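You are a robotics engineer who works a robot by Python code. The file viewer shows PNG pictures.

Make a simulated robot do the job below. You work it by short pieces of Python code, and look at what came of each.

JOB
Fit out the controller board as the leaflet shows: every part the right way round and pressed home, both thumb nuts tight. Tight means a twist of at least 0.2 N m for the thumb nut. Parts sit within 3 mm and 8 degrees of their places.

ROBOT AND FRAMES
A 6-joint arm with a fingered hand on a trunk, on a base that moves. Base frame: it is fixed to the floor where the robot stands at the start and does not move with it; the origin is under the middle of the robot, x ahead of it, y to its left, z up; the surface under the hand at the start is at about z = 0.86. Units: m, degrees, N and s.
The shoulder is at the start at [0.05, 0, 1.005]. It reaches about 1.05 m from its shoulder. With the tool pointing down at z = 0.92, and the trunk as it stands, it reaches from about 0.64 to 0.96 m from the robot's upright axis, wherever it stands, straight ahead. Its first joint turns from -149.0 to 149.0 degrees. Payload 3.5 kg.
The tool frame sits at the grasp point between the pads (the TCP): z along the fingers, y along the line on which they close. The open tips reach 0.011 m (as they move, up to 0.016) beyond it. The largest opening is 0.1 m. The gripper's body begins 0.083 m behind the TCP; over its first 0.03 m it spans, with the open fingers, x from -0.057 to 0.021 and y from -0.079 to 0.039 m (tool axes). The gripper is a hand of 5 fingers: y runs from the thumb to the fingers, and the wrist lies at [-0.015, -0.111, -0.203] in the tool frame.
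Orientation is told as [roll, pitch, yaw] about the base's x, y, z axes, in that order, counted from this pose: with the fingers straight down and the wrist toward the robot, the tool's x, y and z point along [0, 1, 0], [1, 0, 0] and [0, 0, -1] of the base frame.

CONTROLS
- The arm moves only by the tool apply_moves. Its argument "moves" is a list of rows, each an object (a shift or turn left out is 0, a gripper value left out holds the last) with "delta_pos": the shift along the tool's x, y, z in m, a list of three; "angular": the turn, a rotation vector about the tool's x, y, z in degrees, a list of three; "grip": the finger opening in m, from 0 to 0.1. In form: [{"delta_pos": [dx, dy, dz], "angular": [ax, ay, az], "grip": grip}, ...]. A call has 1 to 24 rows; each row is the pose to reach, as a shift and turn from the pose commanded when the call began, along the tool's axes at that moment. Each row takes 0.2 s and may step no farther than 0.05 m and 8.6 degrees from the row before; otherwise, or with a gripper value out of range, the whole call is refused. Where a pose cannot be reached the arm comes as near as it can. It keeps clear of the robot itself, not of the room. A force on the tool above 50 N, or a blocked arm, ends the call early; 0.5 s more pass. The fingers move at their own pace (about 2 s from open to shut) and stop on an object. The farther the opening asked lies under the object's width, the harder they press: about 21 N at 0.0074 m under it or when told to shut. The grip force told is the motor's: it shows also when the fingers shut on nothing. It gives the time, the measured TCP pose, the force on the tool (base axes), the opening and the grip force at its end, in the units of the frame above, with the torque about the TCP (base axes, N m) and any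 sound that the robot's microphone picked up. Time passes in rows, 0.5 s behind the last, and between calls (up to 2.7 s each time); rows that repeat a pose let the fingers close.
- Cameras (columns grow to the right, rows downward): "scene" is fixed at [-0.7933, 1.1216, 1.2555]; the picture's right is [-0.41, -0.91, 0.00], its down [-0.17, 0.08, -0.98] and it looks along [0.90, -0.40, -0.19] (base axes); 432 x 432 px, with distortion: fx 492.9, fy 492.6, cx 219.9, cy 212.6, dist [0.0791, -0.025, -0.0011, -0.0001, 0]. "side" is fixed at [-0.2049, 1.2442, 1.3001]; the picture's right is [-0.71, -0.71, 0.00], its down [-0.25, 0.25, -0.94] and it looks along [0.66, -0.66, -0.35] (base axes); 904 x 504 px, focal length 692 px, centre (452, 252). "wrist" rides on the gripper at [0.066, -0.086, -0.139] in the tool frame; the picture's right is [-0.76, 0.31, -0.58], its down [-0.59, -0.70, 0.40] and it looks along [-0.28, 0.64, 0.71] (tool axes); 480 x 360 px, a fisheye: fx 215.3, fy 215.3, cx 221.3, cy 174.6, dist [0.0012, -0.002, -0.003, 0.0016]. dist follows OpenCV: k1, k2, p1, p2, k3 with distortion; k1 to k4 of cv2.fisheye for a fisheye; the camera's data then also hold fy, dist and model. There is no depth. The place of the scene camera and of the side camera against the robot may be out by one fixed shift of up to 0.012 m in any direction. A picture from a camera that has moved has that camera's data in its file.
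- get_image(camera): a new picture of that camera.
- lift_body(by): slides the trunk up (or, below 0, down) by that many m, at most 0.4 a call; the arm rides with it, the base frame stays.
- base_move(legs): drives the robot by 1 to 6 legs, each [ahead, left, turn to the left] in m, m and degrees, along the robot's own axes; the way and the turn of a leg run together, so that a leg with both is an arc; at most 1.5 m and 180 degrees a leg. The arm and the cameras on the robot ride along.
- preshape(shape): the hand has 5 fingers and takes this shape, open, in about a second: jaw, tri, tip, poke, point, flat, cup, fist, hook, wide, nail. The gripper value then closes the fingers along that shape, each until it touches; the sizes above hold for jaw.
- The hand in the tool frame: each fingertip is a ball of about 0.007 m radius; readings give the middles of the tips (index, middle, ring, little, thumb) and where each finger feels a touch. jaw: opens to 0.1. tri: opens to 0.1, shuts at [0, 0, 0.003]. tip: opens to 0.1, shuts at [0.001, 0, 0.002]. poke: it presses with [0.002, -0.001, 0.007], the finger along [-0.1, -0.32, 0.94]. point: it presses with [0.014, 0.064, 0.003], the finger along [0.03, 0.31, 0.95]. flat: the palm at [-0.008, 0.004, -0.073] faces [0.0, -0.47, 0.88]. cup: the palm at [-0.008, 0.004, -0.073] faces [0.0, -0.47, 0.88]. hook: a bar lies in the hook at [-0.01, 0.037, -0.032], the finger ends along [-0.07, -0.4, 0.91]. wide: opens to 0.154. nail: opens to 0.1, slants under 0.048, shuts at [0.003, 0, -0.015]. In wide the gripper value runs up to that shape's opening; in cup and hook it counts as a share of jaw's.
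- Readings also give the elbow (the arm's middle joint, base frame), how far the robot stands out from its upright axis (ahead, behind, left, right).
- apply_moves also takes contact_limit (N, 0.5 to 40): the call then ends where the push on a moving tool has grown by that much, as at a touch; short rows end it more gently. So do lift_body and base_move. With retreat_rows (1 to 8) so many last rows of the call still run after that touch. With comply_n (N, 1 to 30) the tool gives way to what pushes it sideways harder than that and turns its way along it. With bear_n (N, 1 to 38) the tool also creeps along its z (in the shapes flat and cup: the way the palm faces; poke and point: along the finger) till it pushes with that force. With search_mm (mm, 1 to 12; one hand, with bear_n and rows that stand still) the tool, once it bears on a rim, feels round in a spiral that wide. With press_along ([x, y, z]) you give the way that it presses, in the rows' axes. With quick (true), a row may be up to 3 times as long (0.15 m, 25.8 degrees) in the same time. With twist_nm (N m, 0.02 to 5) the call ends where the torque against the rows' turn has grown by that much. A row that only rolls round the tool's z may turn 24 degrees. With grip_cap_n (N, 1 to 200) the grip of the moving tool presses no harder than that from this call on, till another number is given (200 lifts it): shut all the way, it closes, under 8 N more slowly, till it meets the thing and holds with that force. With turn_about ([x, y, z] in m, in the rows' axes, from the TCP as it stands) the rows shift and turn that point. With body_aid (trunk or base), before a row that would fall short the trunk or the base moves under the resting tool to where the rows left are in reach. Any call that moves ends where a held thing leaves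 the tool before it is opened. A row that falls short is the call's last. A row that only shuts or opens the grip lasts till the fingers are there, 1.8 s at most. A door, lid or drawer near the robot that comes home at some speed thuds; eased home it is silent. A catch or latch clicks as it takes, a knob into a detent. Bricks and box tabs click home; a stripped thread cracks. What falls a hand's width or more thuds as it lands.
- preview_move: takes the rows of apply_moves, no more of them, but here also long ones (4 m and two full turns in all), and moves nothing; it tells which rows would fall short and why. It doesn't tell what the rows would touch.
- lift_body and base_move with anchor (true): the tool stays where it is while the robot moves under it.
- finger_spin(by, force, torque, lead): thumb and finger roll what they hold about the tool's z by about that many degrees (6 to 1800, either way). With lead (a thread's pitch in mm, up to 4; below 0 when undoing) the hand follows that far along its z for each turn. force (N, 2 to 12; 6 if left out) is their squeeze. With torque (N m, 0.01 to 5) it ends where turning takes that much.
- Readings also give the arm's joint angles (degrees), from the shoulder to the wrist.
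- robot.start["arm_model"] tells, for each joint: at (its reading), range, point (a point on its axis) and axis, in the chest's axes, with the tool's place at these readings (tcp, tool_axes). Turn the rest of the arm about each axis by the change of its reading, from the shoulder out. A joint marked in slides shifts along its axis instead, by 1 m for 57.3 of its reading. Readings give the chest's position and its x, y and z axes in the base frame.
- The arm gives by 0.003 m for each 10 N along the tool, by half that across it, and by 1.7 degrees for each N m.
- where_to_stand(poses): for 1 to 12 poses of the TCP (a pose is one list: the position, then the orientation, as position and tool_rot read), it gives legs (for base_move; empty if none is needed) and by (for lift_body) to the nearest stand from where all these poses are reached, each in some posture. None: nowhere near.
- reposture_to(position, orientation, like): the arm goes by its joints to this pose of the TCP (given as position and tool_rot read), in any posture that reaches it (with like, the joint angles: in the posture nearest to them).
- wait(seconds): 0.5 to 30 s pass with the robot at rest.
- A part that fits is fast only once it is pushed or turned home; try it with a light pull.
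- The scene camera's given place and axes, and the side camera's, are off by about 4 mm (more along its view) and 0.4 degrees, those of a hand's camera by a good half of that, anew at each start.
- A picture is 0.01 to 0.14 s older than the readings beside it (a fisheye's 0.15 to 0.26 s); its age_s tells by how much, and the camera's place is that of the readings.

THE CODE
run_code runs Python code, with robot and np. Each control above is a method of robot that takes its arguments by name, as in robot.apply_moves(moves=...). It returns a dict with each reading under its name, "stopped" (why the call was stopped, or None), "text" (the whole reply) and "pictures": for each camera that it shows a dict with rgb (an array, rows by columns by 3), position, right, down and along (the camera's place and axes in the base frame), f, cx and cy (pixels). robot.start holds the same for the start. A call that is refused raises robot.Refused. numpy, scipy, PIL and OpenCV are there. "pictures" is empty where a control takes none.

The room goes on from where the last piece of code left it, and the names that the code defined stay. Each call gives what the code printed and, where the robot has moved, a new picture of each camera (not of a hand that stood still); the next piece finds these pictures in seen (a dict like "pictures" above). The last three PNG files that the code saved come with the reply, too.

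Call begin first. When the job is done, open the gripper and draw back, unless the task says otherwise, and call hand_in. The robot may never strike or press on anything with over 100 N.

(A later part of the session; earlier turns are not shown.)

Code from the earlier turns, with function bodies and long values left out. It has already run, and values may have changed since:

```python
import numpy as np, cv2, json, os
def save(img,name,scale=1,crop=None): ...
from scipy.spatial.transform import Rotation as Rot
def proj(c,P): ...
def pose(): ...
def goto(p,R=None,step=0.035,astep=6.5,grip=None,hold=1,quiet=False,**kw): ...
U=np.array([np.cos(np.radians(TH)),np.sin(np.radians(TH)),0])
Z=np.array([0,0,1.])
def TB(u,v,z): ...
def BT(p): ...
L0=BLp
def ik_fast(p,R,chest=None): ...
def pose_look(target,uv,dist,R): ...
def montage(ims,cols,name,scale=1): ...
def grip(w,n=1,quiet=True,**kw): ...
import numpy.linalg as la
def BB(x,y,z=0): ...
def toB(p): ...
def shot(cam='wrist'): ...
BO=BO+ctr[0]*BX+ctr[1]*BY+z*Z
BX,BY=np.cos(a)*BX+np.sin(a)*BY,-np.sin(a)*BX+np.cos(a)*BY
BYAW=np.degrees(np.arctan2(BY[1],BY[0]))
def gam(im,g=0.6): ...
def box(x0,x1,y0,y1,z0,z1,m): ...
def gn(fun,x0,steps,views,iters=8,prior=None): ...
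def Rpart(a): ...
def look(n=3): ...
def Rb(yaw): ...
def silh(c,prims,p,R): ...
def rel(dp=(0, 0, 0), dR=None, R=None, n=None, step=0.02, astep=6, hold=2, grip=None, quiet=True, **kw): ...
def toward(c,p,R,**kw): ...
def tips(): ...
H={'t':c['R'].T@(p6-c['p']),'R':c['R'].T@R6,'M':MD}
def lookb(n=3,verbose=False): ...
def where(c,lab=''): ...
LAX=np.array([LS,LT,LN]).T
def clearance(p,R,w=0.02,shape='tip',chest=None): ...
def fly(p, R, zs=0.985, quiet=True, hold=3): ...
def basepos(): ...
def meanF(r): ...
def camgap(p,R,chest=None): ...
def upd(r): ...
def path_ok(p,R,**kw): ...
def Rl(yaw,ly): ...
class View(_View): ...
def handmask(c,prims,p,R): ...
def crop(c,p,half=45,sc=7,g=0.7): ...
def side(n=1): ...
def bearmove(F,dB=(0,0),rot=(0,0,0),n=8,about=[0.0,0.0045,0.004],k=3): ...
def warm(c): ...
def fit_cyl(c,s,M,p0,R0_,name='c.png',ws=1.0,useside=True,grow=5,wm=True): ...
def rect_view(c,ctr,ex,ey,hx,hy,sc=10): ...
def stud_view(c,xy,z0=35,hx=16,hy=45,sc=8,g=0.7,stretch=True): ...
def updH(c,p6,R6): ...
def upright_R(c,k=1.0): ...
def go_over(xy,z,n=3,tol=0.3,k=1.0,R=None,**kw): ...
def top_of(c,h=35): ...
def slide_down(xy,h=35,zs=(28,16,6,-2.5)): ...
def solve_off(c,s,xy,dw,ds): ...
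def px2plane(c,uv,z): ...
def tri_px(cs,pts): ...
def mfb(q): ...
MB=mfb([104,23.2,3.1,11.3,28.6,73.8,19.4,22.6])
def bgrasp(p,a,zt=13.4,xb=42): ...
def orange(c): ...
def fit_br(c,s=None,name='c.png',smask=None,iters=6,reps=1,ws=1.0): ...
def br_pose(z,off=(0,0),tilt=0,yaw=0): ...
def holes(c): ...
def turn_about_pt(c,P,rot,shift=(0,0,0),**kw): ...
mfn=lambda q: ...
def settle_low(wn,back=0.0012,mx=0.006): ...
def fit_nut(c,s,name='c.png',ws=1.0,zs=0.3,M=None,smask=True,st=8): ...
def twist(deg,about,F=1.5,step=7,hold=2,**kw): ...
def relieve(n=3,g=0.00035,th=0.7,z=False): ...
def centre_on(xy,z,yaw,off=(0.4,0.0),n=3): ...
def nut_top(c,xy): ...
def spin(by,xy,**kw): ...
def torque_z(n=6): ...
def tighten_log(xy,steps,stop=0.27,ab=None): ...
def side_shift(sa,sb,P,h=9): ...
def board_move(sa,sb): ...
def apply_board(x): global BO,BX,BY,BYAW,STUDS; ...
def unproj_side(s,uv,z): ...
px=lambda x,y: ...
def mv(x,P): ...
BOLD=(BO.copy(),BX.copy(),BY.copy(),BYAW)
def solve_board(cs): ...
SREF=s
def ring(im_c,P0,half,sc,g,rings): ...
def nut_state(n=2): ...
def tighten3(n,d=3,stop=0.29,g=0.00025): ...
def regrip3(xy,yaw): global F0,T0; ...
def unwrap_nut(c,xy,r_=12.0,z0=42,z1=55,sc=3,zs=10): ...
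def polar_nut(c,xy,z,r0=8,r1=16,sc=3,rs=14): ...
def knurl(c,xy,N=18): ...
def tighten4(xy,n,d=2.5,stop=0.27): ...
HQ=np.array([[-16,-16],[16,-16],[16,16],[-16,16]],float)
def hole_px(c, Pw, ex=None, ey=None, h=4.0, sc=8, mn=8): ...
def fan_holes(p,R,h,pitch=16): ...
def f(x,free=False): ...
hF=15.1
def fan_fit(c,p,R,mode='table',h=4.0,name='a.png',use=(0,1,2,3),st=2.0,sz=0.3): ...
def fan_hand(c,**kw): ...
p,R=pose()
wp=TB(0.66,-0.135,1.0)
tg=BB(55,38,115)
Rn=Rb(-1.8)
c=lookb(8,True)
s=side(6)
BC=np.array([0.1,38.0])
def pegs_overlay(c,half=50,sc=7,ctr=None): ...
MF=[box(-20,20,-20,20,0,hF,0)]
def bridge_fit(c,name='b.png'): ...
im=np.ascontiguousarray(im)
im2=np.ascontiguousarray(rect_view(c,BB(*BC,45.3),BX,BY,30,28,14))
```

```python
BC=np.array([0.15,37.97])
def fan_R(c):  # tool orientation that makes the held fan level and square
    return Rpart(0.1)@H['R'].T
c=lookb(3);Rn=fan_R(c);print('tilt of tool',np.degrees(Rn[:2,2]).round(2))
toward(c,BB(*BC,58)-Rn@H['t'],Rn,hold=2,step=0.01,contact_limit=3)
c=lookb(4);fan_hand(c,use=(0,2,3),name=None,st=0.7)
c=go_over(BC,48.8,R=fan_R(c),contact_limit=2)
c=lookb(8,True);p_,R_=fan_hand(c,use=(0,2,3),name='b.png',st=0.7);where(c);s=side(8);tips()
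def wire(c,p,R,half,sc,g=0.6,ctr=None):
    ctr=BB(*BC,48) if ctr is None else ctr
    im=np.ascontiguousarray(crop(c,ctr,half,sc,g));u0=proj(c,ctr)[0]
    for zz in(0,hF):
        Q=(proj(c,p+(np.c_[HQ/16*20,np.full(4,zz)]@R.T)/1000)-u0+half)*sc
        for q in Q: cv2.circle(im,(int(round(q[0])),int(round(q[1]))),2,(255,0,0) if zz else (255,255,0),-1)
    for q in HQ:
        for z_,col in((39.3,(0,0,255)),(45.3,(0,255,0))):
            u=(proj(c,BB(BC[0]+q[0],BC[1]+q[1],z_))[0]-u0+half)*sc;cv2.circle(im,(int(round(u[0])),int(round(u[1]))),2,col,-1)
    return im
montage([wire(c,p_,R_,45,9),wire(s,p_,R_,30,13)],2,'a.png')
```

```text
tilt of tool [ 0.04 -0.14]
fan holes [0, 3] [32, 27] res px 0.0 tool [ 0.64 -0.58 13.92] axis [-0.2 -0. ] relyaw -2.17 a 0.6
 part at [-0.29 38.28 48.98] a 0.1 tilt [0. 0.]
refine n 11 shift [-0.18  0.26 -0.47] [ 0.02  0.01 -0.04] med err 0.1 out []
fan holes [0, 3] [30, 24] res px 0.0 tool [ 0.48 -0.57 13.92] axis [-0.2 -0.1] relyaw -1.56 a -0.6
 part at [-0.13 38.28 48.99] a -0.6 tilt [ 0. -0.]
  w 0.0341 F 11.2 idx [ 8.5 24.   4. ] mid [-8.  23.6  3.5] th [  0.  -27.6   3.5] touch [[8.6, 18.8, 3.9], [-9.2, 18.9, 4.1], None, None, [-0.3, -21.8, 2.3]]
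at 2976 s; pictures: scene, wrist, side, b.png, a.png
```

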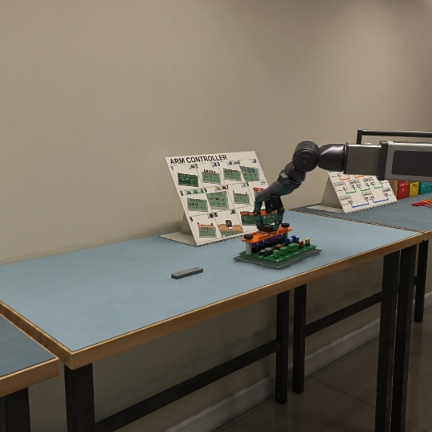

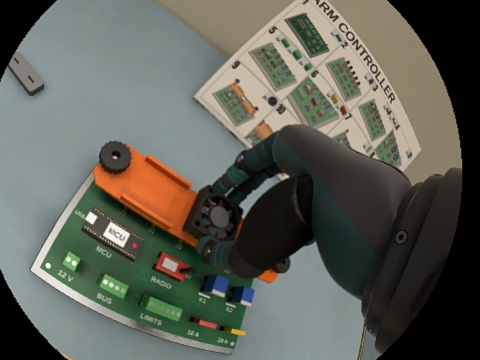

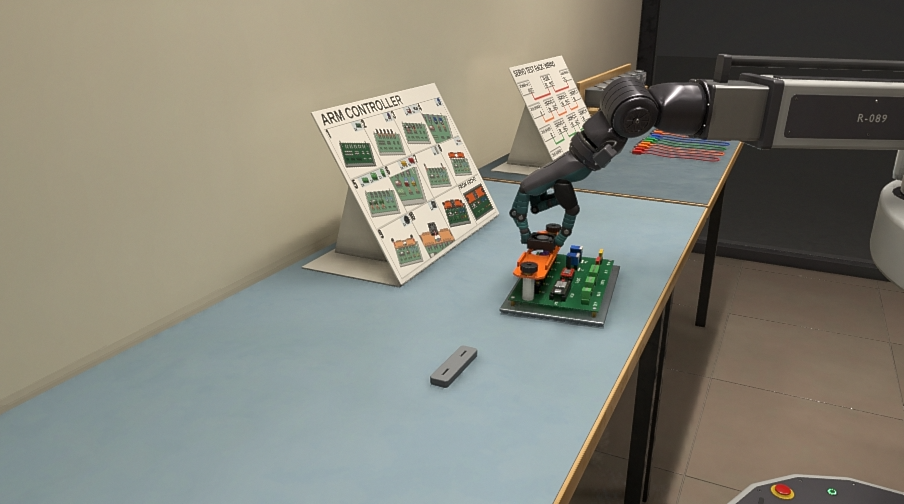

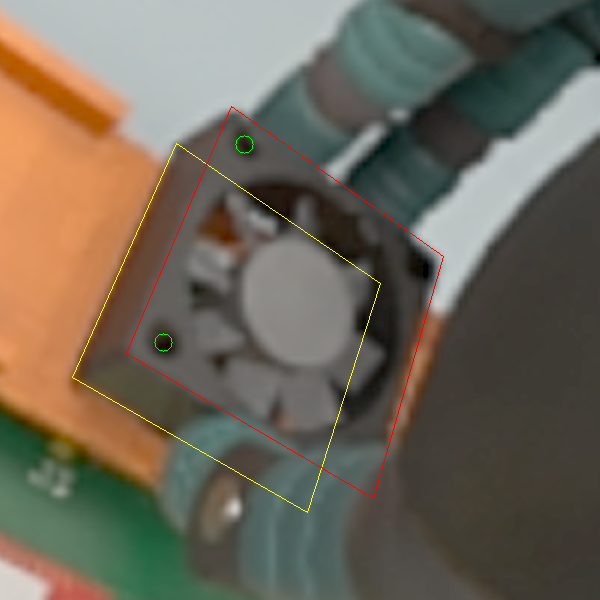

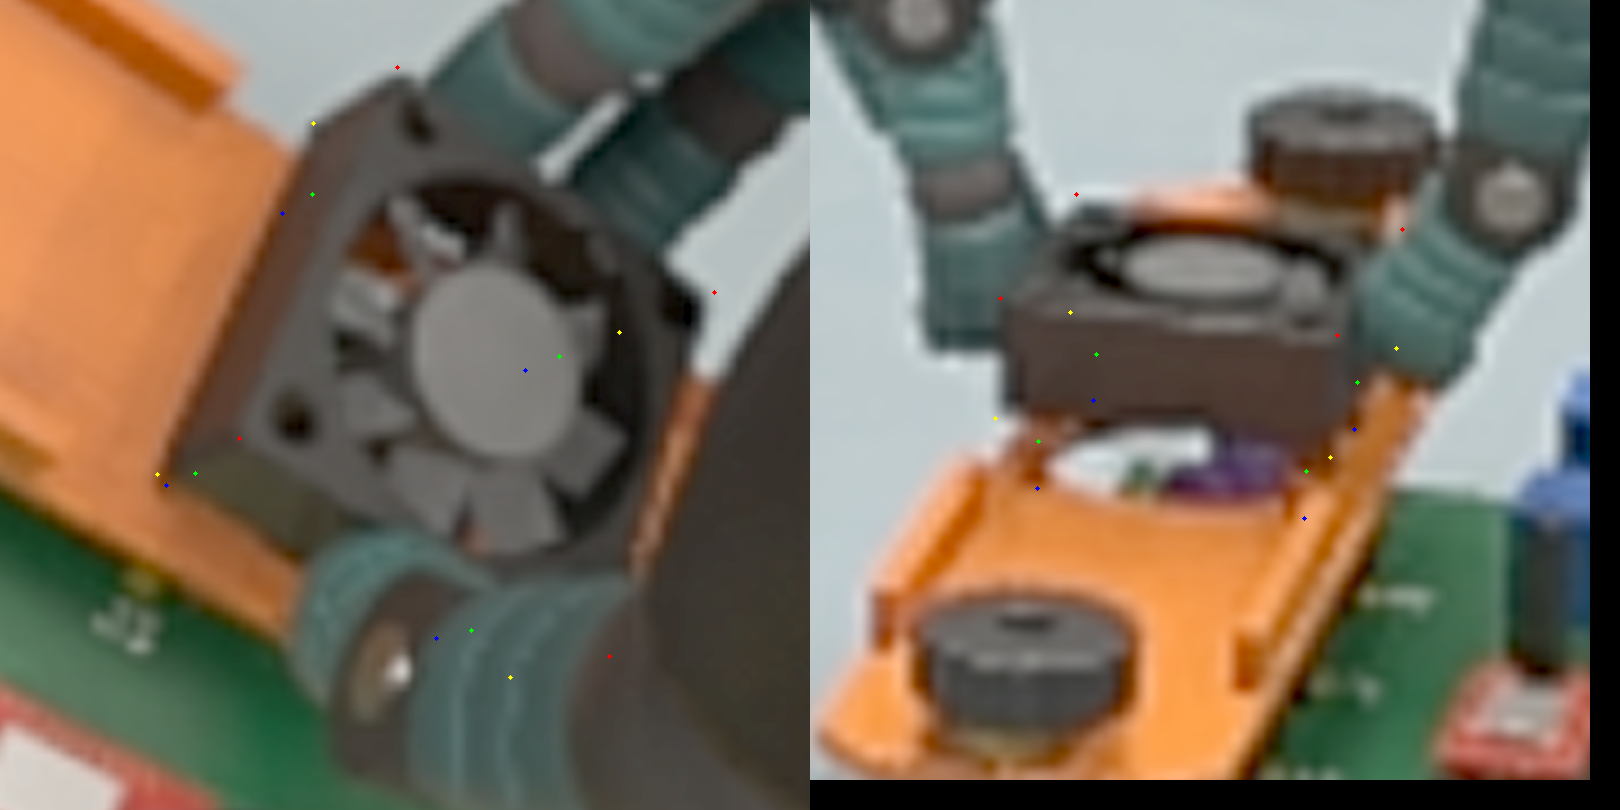

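```python
c=go_over(BC,46.8,R=fan_R(c),contact_limit=2,n=4,tol=0.25)
c=lookb(6);fan_hand(c,use=(0,3),name=None,st=0.3,sz=0.1);q=where(c)
r=rel(BB(*BC,39.0)-BB(BC[0],BC[1],q[2]),step=0.0007,hold=3,contact_limit=2.0,quiet=False)
c=lookb(6);p_,R_=fan_hand(c,use=(0,3),name=None,st=0.3,sz=0.1);q=where(c);tips();s=side(6)
montage([wire(c,p_,R_,45,9),wire(s,p_,R_,30,13)],2,'a.png')
```

```text
part at [-0.04 38.09 47.52] a -0.1 tilt [-0.1 -0.2]
fan holes [0, 3] [33, 26] res px 0.05 tool [ 0.65 -0.53 13.93] axis [-0.1  0. ] relyaw -1.42 a -0.2
 part at [-0.21 38.13 47.51] a -0.2 tilt [-0.2 -0. ]
time_s=2981.7 position=[0.4124, 0.4241, 0.9372] tool_rot=[-0.3, -0.1, 24.9] wrist_force=[1.7, -0.2, 0.1] ft_torque=[0.0, -0.02, 0.0] width=0.0315 grasp_force=11.0 joint angles=[-34.6, 91.6, 0.0, 3.5, -18.6, -59.0, 31.7] STOPPED:stopped in row 7: the force on the tool changed by as much as was asked; the commanded pose now lies on the row's line, as far along as the tool got | touch: [[0.009, 0.0186, 0.0045], [-0.0089, 0.0198, 0.005], -, -, [0.0003, -0.0213, 0.0026]] | joints allow a turn about the tool's z of: [100.0, -150.0] | stopped in row 7: the force on the tool changed by as much as was asked; the commanded pose now lies on the row's line, as far along as the tool got
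fan holes [0, 3] [32, 27] res px 0.12 tool [ 0.48  0.05 13.95] axis [-0.1  0.3] relyaw -2.14 a 0.5
 part at [ 0.48 38.63 43.16] a 0.5 tilt [-0.2  0.3]
  w 0.0315 F 11.0 idx [ 9.4 21.5  4.8] mid [-9.5 21.8  3.1] th [  0.1 -22.6   2.2] touch [[9.0, 18.6, 4.5], [-8.9, 19.8, 5.0], None, None, [0.3, -21.3, 2.6]]
at 2982 s; pictures: scene, wrist, side, a.png
```

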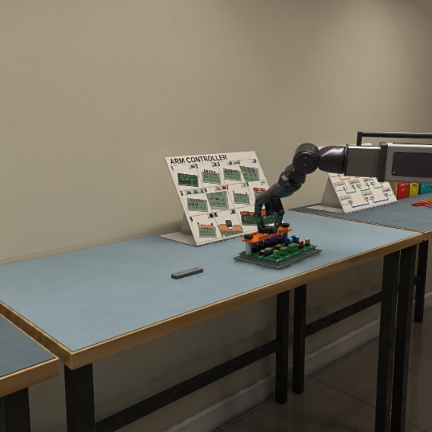

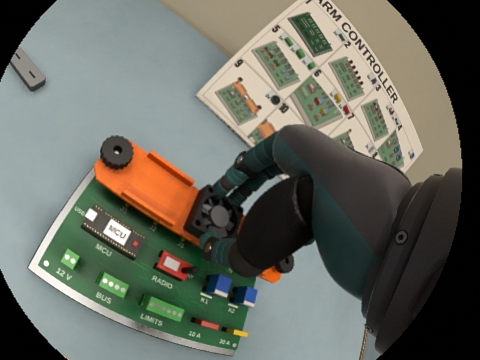

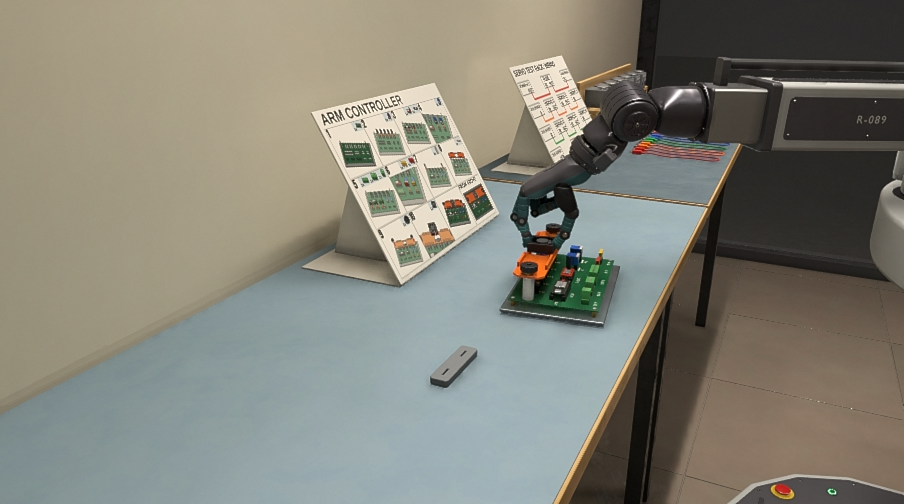

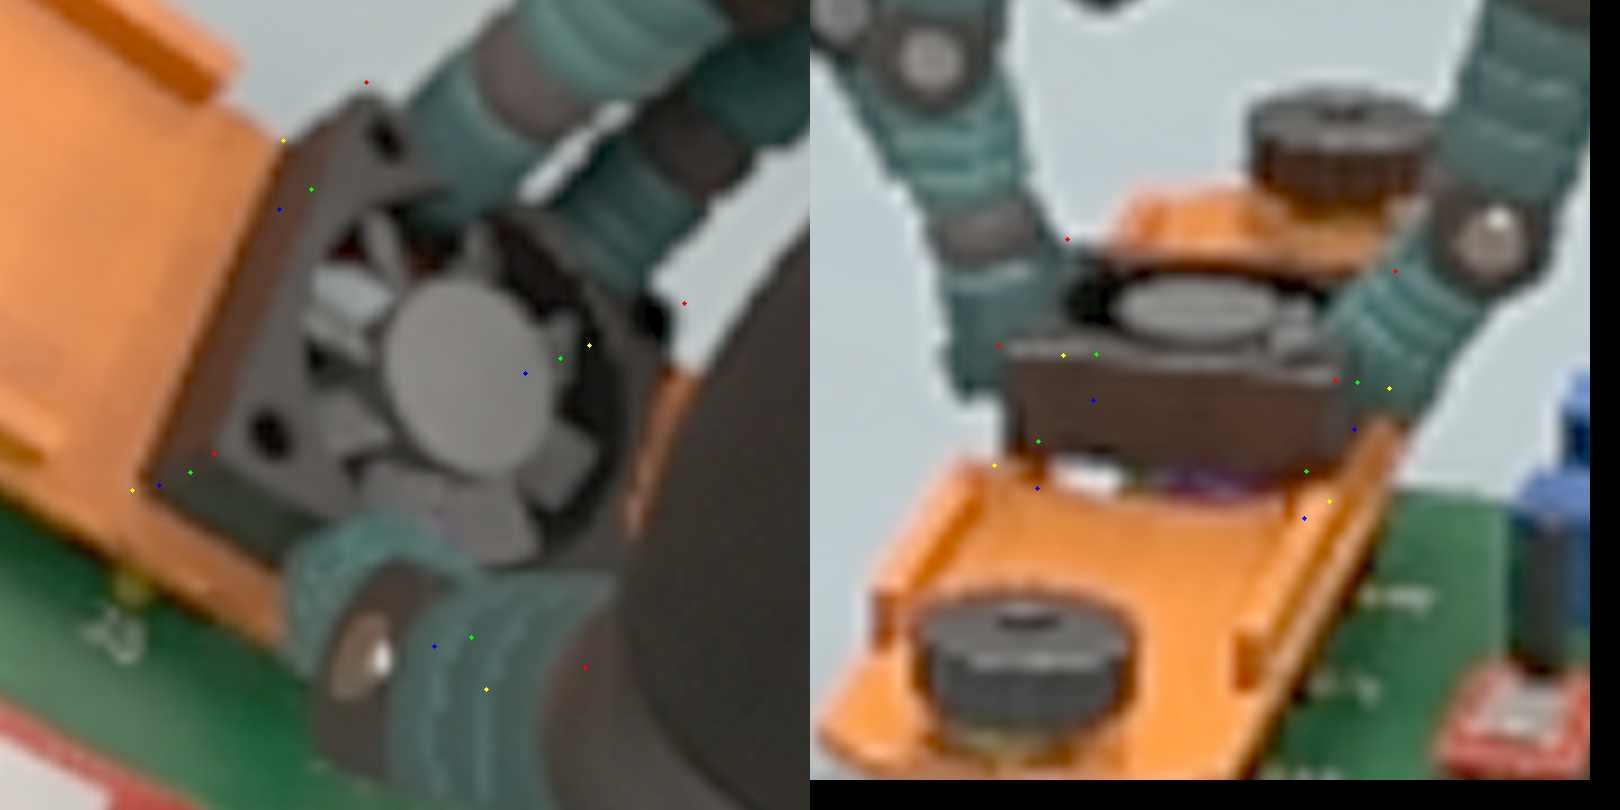

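```python
relieve(2);tips()
for F_ in (2,4):
    r=bearmove(F_,n=10,about=[0,0,0.01]);c=lookb(4);p_,R_=fan_hand(c,use=(0,3),name=None,st=0.3,sz=0.1);q=where(c);print(F_,BT(meanF(r)).round(1));tips()
s=side(6)
montage([wire(c,p_,R_,45,9),wire(s,p_,R_,30,13)],2,'a.png')
```

```text
force [1.5 0.4 0.4]
  force [ 1.3 -0.2  0.1]
  w 0.0317 F 9.8 idx [ 7.7 21.3  3.8] mid [-8.1 22.1  3.2] th [ -0.5 -23.9   1.8] touch [[8.1, 19.5, 3.0], [-8.4, 20.1, 3.4], None, None, [0.5, -21.9, 1.6]]
   HEARD at 2987.8 ['heard: snap']
time_s=2987.8 position=[0.4129, 0.4253, 0.9328] tool_rot=[-0.2, -0.2, 24.9] wrist_force=[1.4, 3.5, 2.3] ft_torque=[0.04, -0.07, 0.02] width=0.0313 grasp_force=9.8 joint angles=[-34.6, 91.1, 0.0, 3.5, -18.7, -58.5, 31.9] | mean force: [0.95, 1.15, 0.48] | touch: [[0.0074, 0.0195, 0.0037], [-0.009, 0.02, 0.003], -, -, [-0.0002, -0.0207, 0.0034]] | joints allow a turn about the tool's z of: [100.0, -150.0] | heard: snap
fan holes [0, 3] [34, 28] res px 0.06 tool [ 0.18 -0.28 13.94] axis [-0.1  0.2] relyaw -2.4 a 0.7
 part at [ 0.62 38.53 39.18] a 0.7 tilt [-0.1 -0. ]
2 [1.3 0.8 0.5]
  w 0.0313 F 9.8 idx [ 7.7 21.3  3.8] mid [-9.  22.2  2.7] th [ -0.5 -23.9   1.8] touch [[7.4, 19.5, 3.7], [-9.0, 20.0, 3.0], None, None, [-0.2, -20.7, 3.4]]
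fan holes [0, 3] [30, 23] res px 0.13 tool [ 0.17 -0.34 13.91] axis [-0.2 -0.2] relyaw -2.65 a 0.9
 part at [ 0.52 38.74 38.9 ] a 0.9 tilt [-0.1 -0.3]
4 [1.9 0.3 3.7]
  w 0.0295 F 3.9 idx [ 7.7 21.3  3.8] mid [-7.8 21.6  3.5] th [ -0.7 -23.    3.5] touch [[8.4, 18.9, 3.5], [-8.9, 20.2, 3.9], None, None, [0.0, -20.9, 3.0]]
at 2990 s; pictures: scene, wrist, side, a.png
```

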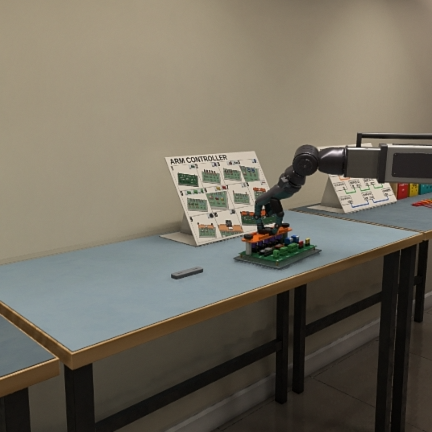

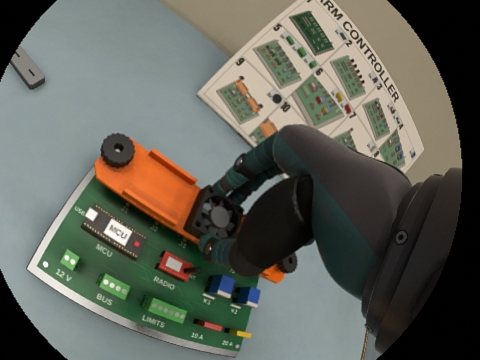

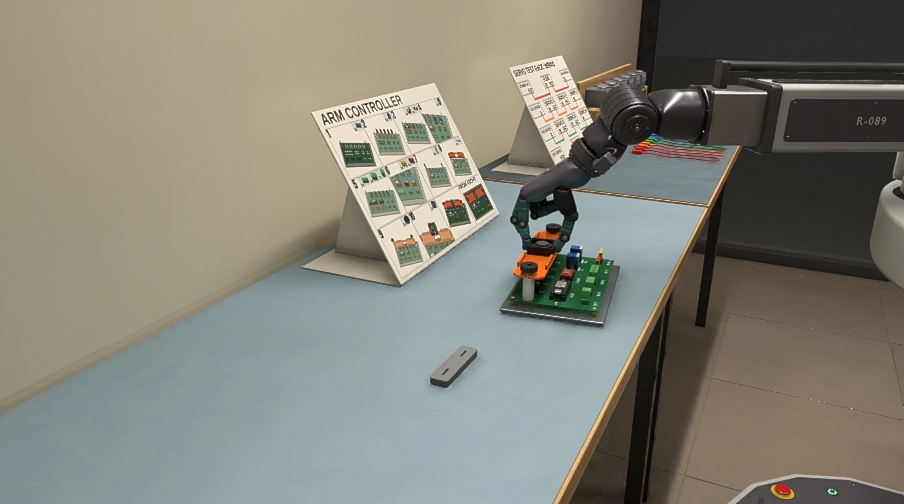

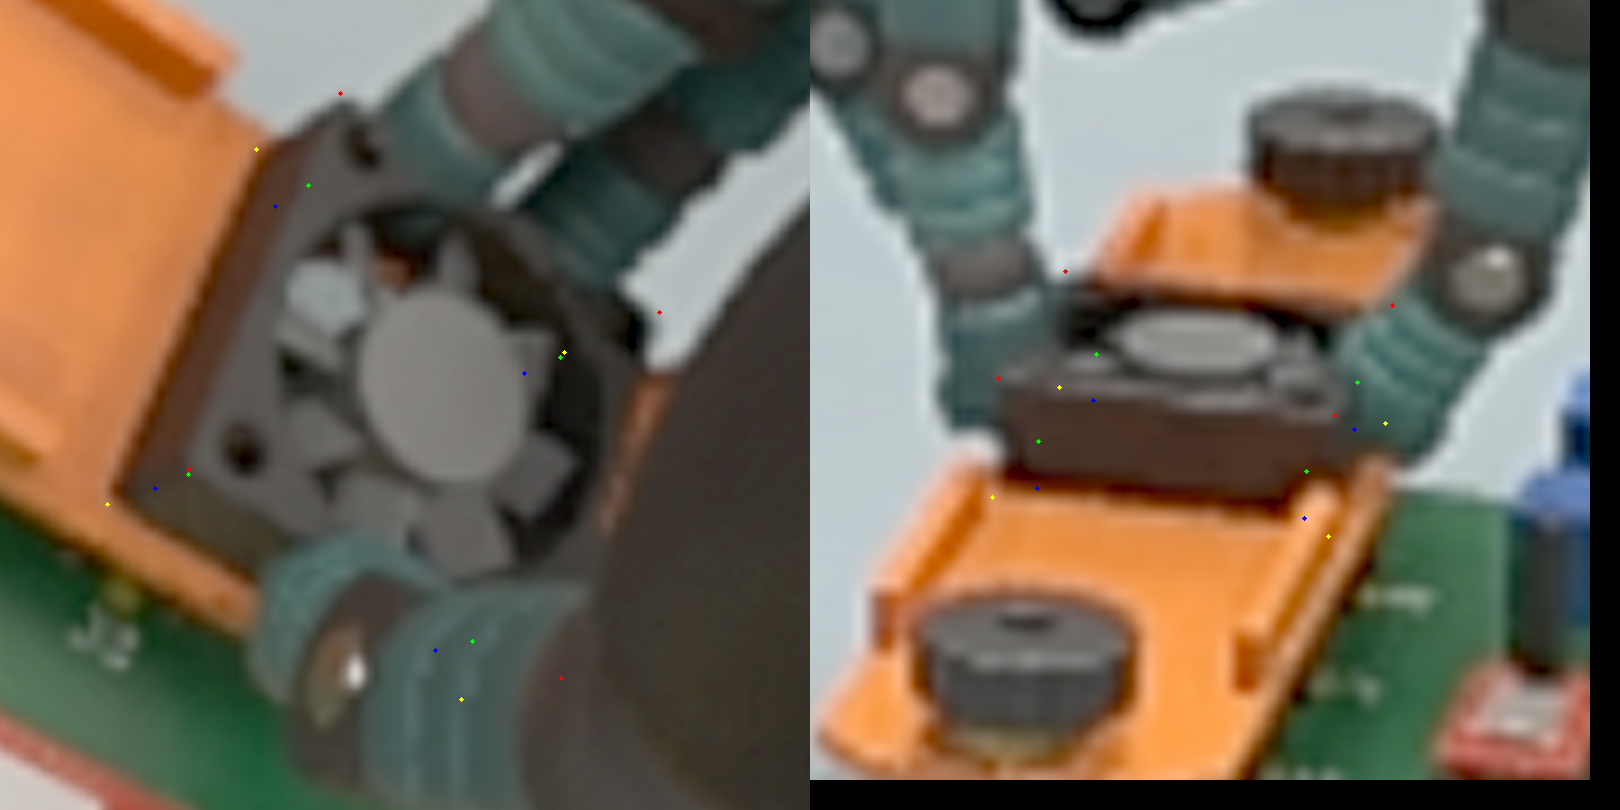

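```python
rel(Z*0.0008,hold=1)
grip(0.06,3,grip_cap_n=200);r=upd(robot.wait(seconds=0.8));tips()
if r['width']>0.052:
    r=rel(Z*0.04,step=0.006,contact_limit=4);print(r['stopped'])
    c=lookb(3);toward(c,BB(45,45,100),Rb(0),hold=3)
    c=lookb(8,True);s=side(8)
    pFn,RFn=fan_fit(c,BB(*BC,39.3),Rpart(0),mode='hand',sz=2,st=3,name='b.png');print(toB(pFn).round(2),np.degrees([RFn[:,2]@BX,RFn[:,2]@BY]).round(1))
    montage([crop(c,BB(*BC,45),45,9,0.6),crop(s,BB(*BC,45),30,13,0.6)],2,'a.png')
    x=board_move(SREF,s)
```

```text
w 0.0626 F 0.0 idx [ 8.5 36.6  2.8] mid [-9.1 37.4  4.1] th [ -1.9 -38.3   3.7] touch None
None
refine n 11 shift [-0.52 -0.09  0.45] [-0.    0.01 -0.01] med err 0.08 out []
fan holes [0, 1, 2, 3] [49, 42, 41, 44] res px 0.06 tool [45.3  -7.58 59.14] axis [-0.2  0.9] relyaw -0.14 a 0.0
[ 0.15 37.61 40.65] [0.3 1.2]
[ 0.05  0.02 -0.07] 0.077
at 2998 s; pictures: scene, wrist, side, b.png, a.png
```

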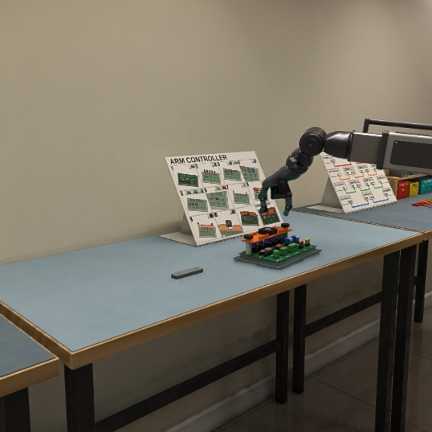

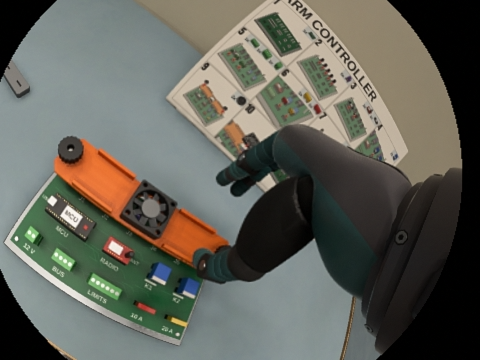

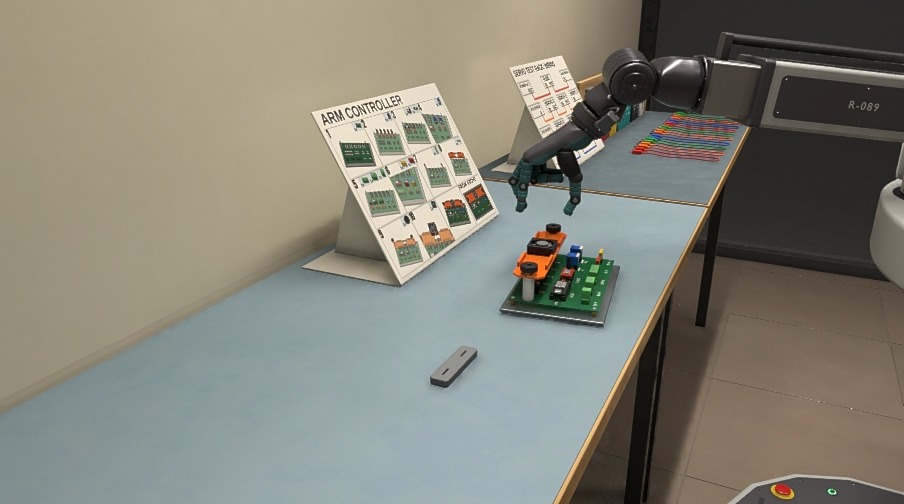

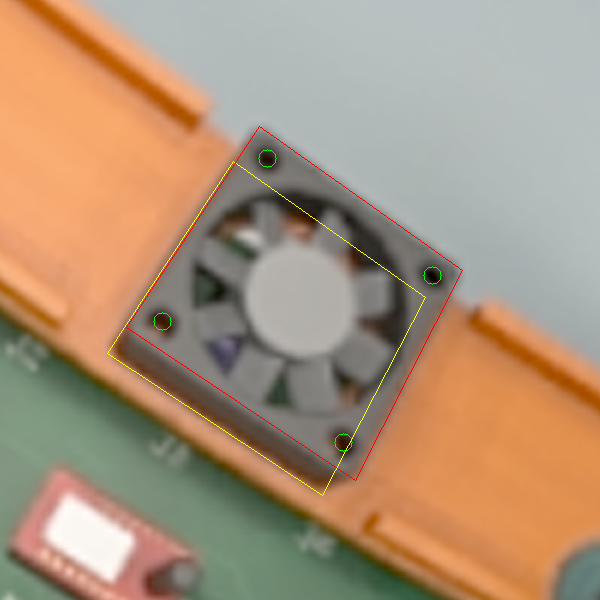

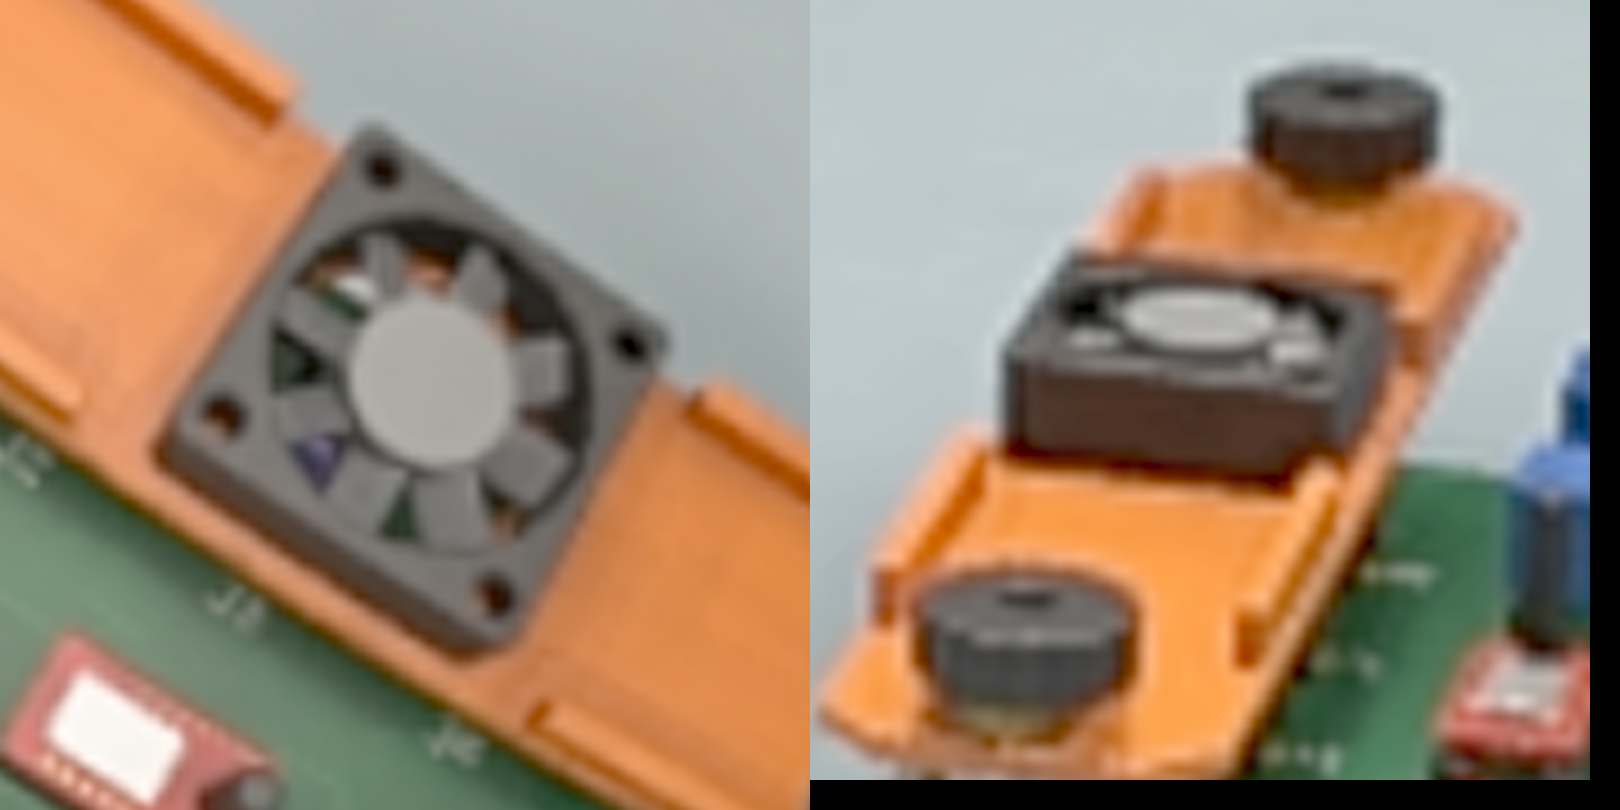

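```python
grip(0.03,2)
CI=[]
for (x,y,z,yw,ly) in[(-55,-10,10,-10,0),(45,-25,10,0,0),(0,-10,10,-25,-20)]:
    R=Rl(yw,ly);p=pose_look(BB(x,y,z),(130,215),0.20,R);p[2]=max(p[2],0.975)
    L_=ik_fast(p,R)[0];print(toB(p).round(),round(L_,3),clearance(p,R),camgap(p,R)[0])
    if 0.487<L_<0.8 and camgap(p,R)[0]>0.08: fly(p,R,zs=0.985);CI.append(lookb(6))
ims=[gam(rect_view(c_,BB(0,0,12),BX,BY,120,80,5),0.8) for c_ in CI]
montage(ims,1,'a.png')
```

```text
[ 5.  1. 95.] 0.516 {'leaf': np.float64(0.232), 'wall': np.float64(0.422), 'stud': np.float64(0.0871)} 0.10968806050587779
[102.  -3.  95.] 0.468 {'leaf': np.float64(0.221), 'wall': np.float64(0.409), 'stud': np.float64(0.0371)} 0.10968806050587783
[42. -5. 95.] 0.567 {'leaf': np.float64(0.233), 'wall': np.float64(0.415), 'stud': np.float64(0.0562)} 0.1096880605058778
at 3004 s; pictures: scene, wrist, side, a.png
```

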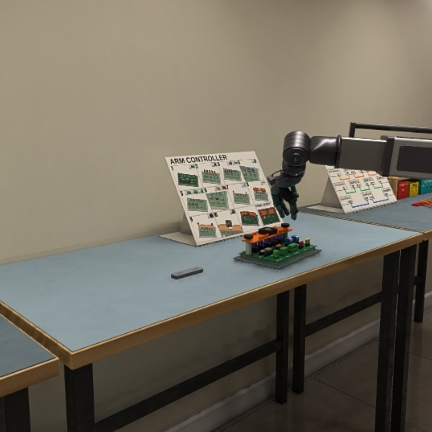

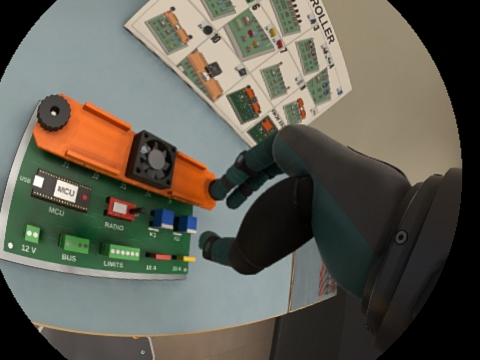

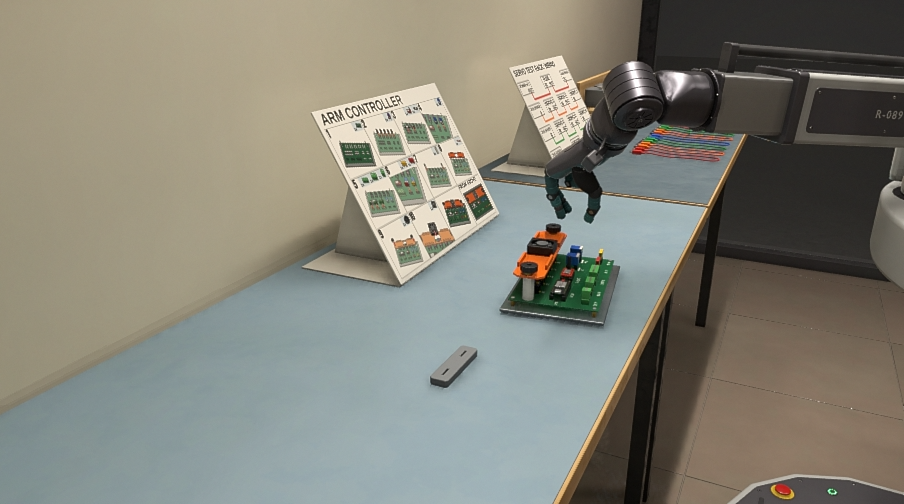

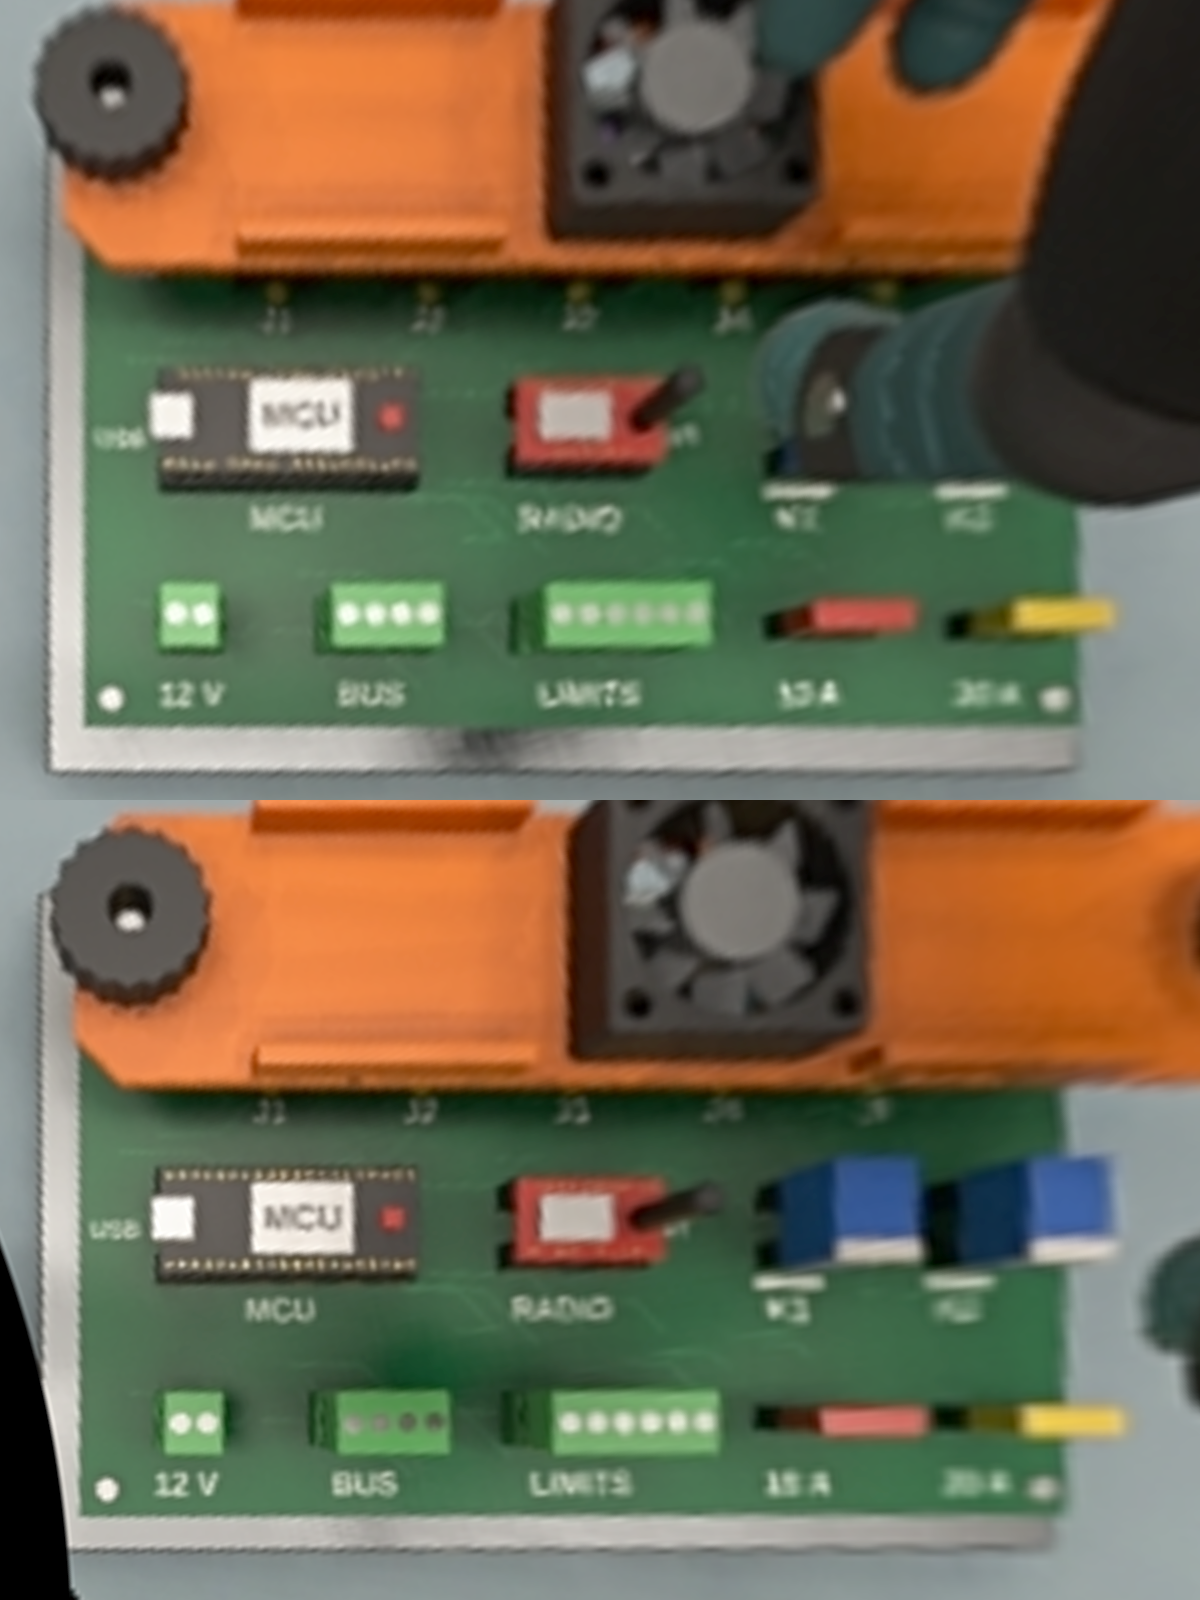

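```python
print(BT(L0),LAX.round(2))
tgL=L0+LAX@np.array([0.26,0.05,0]);print(BT(tgL))
best=None
for yw in(-40,-25,-10,5):
    for ly in(0,):
        for lx in(0,-15,15):
            R=Rl(yw,ly)@Rot.from_euler('x',lx,degrees=True).as_matrix()
            for dist in(0.17,0.2):
                p=pose_look(tgL,(200,75),dist,R);cl=clearance(p,R,w=0.03);L_=ik_fast(p,R)[0]
                if p[2]>0.93 and min(cl.values())>0.035 and 0.49<L_<0.8 and camgap(p,R)[0]>0.08: print(yw,lx,dist,BT(p).round(3),cl)
```

```text
[0.7255 0.374  0.863 ] [[ 0.29  0.48 -0.83]
 [-0.96  0.14 -0.25]
 [ 0.    0.87  0.5 ]]
[0.7411 0.1133 0.9063]
at 3004 s; pictures: none, as the robot has not moved
```

```python
R=Rb(-8);p=TB(0.665,0.03,0.945)
print(clearance(p,R,w=0.03),path_ok(np.r_[p[:2],0.985],R,w=0.03),ik_fast(p,R)[0])
if min(clearance(p,R,w=0.03).values())>0.03:
    fly(p,R,zs=0.985);c=look(8)
    im=rect_view(c,L0+LAX@np.array([0.255,0.055,0]),LAX[:,0],LAX[:,1],155,58,5)
    save(gam(im,0.9),'a.png',1)
```

```text
{'leaf': np.float64(0.053), 'wall': np.float64(0.247), 'stud': np.float64(0.1443)} [0.073  0.247  0.0315 0.0709 0.2089 0.026  0.0357] 0.5931894623896977
at 3008 s; pictures: scene, wrist, side, a.png
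```

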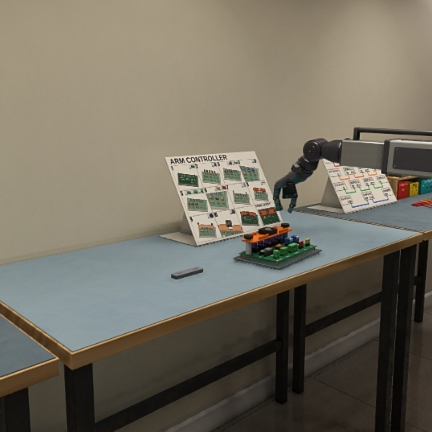

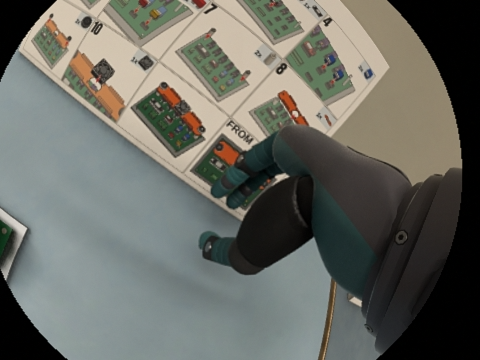

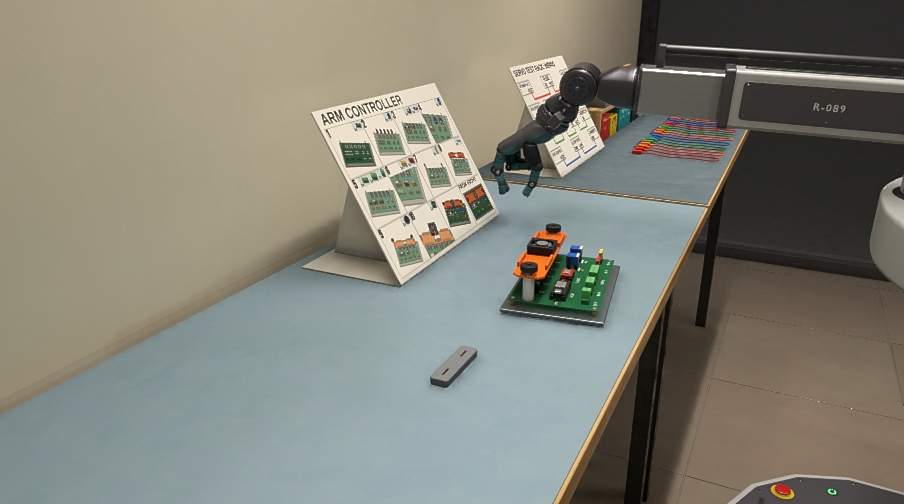

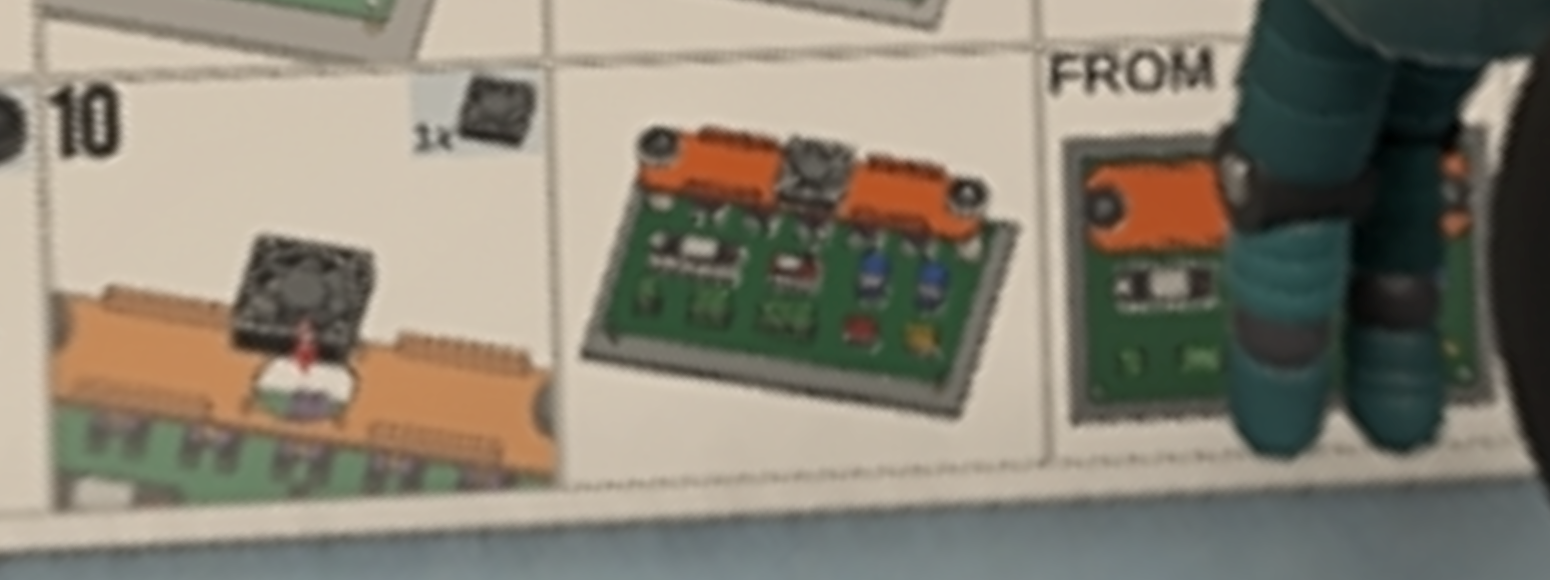

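```python
p,R=pose();goto(p-U*0.04+Z*0.03,R,quiet=True)
b,_=basepos();tg=TB(b[0]+0.66,b[1],1.06);print(path_ok(tg,Rb(-8),w=0.03))
fly(tg,Rb(-8),zs=1.0)
grip(0.1,2,grip_cap_n=200);r=upd(robot.wait(seconds=3));tips();print(BT(pose()[0]),meanF(r))
s=side(10);x=board_move(SREF,s)
sc_=[shot('scene') for i in range(10)];sc0=sc_[-1];sc0['rgb']=np.mean([q['rgb'].astype(float) for q in sc_],0).round().astype(np.uint8)
montage([crop(s,BB(0,0,20),70,6,0.7),crop(sc0,BB(0,0,20),52,8,0.6)],2,'a.png')
print('board shift from its first place (mm):',(la.norm(BO-BOLD[0])*1000).round(1),'turn',round(BYAW-BOLD[3],1))
```

```text
[0.103  0.287  0.1516 0.0369 0.2505 0.0456 0.0357]
  w 0.0999 F 0.0 idx [ 8.9 55.5  0.1] mid [-8.9 57.4  3.8] th [  0.1 -58.1   3.2] touch None
[ 0.5784 -0.0508  1.062 ] [ 0.02  0.08 -0.02]
[-0.05  0.08 -0.09] 0.075
board shift from its first place (mm): 21.5 turn 7.4
at 3016 s; pictures: scene, wrist, side, a.png
```

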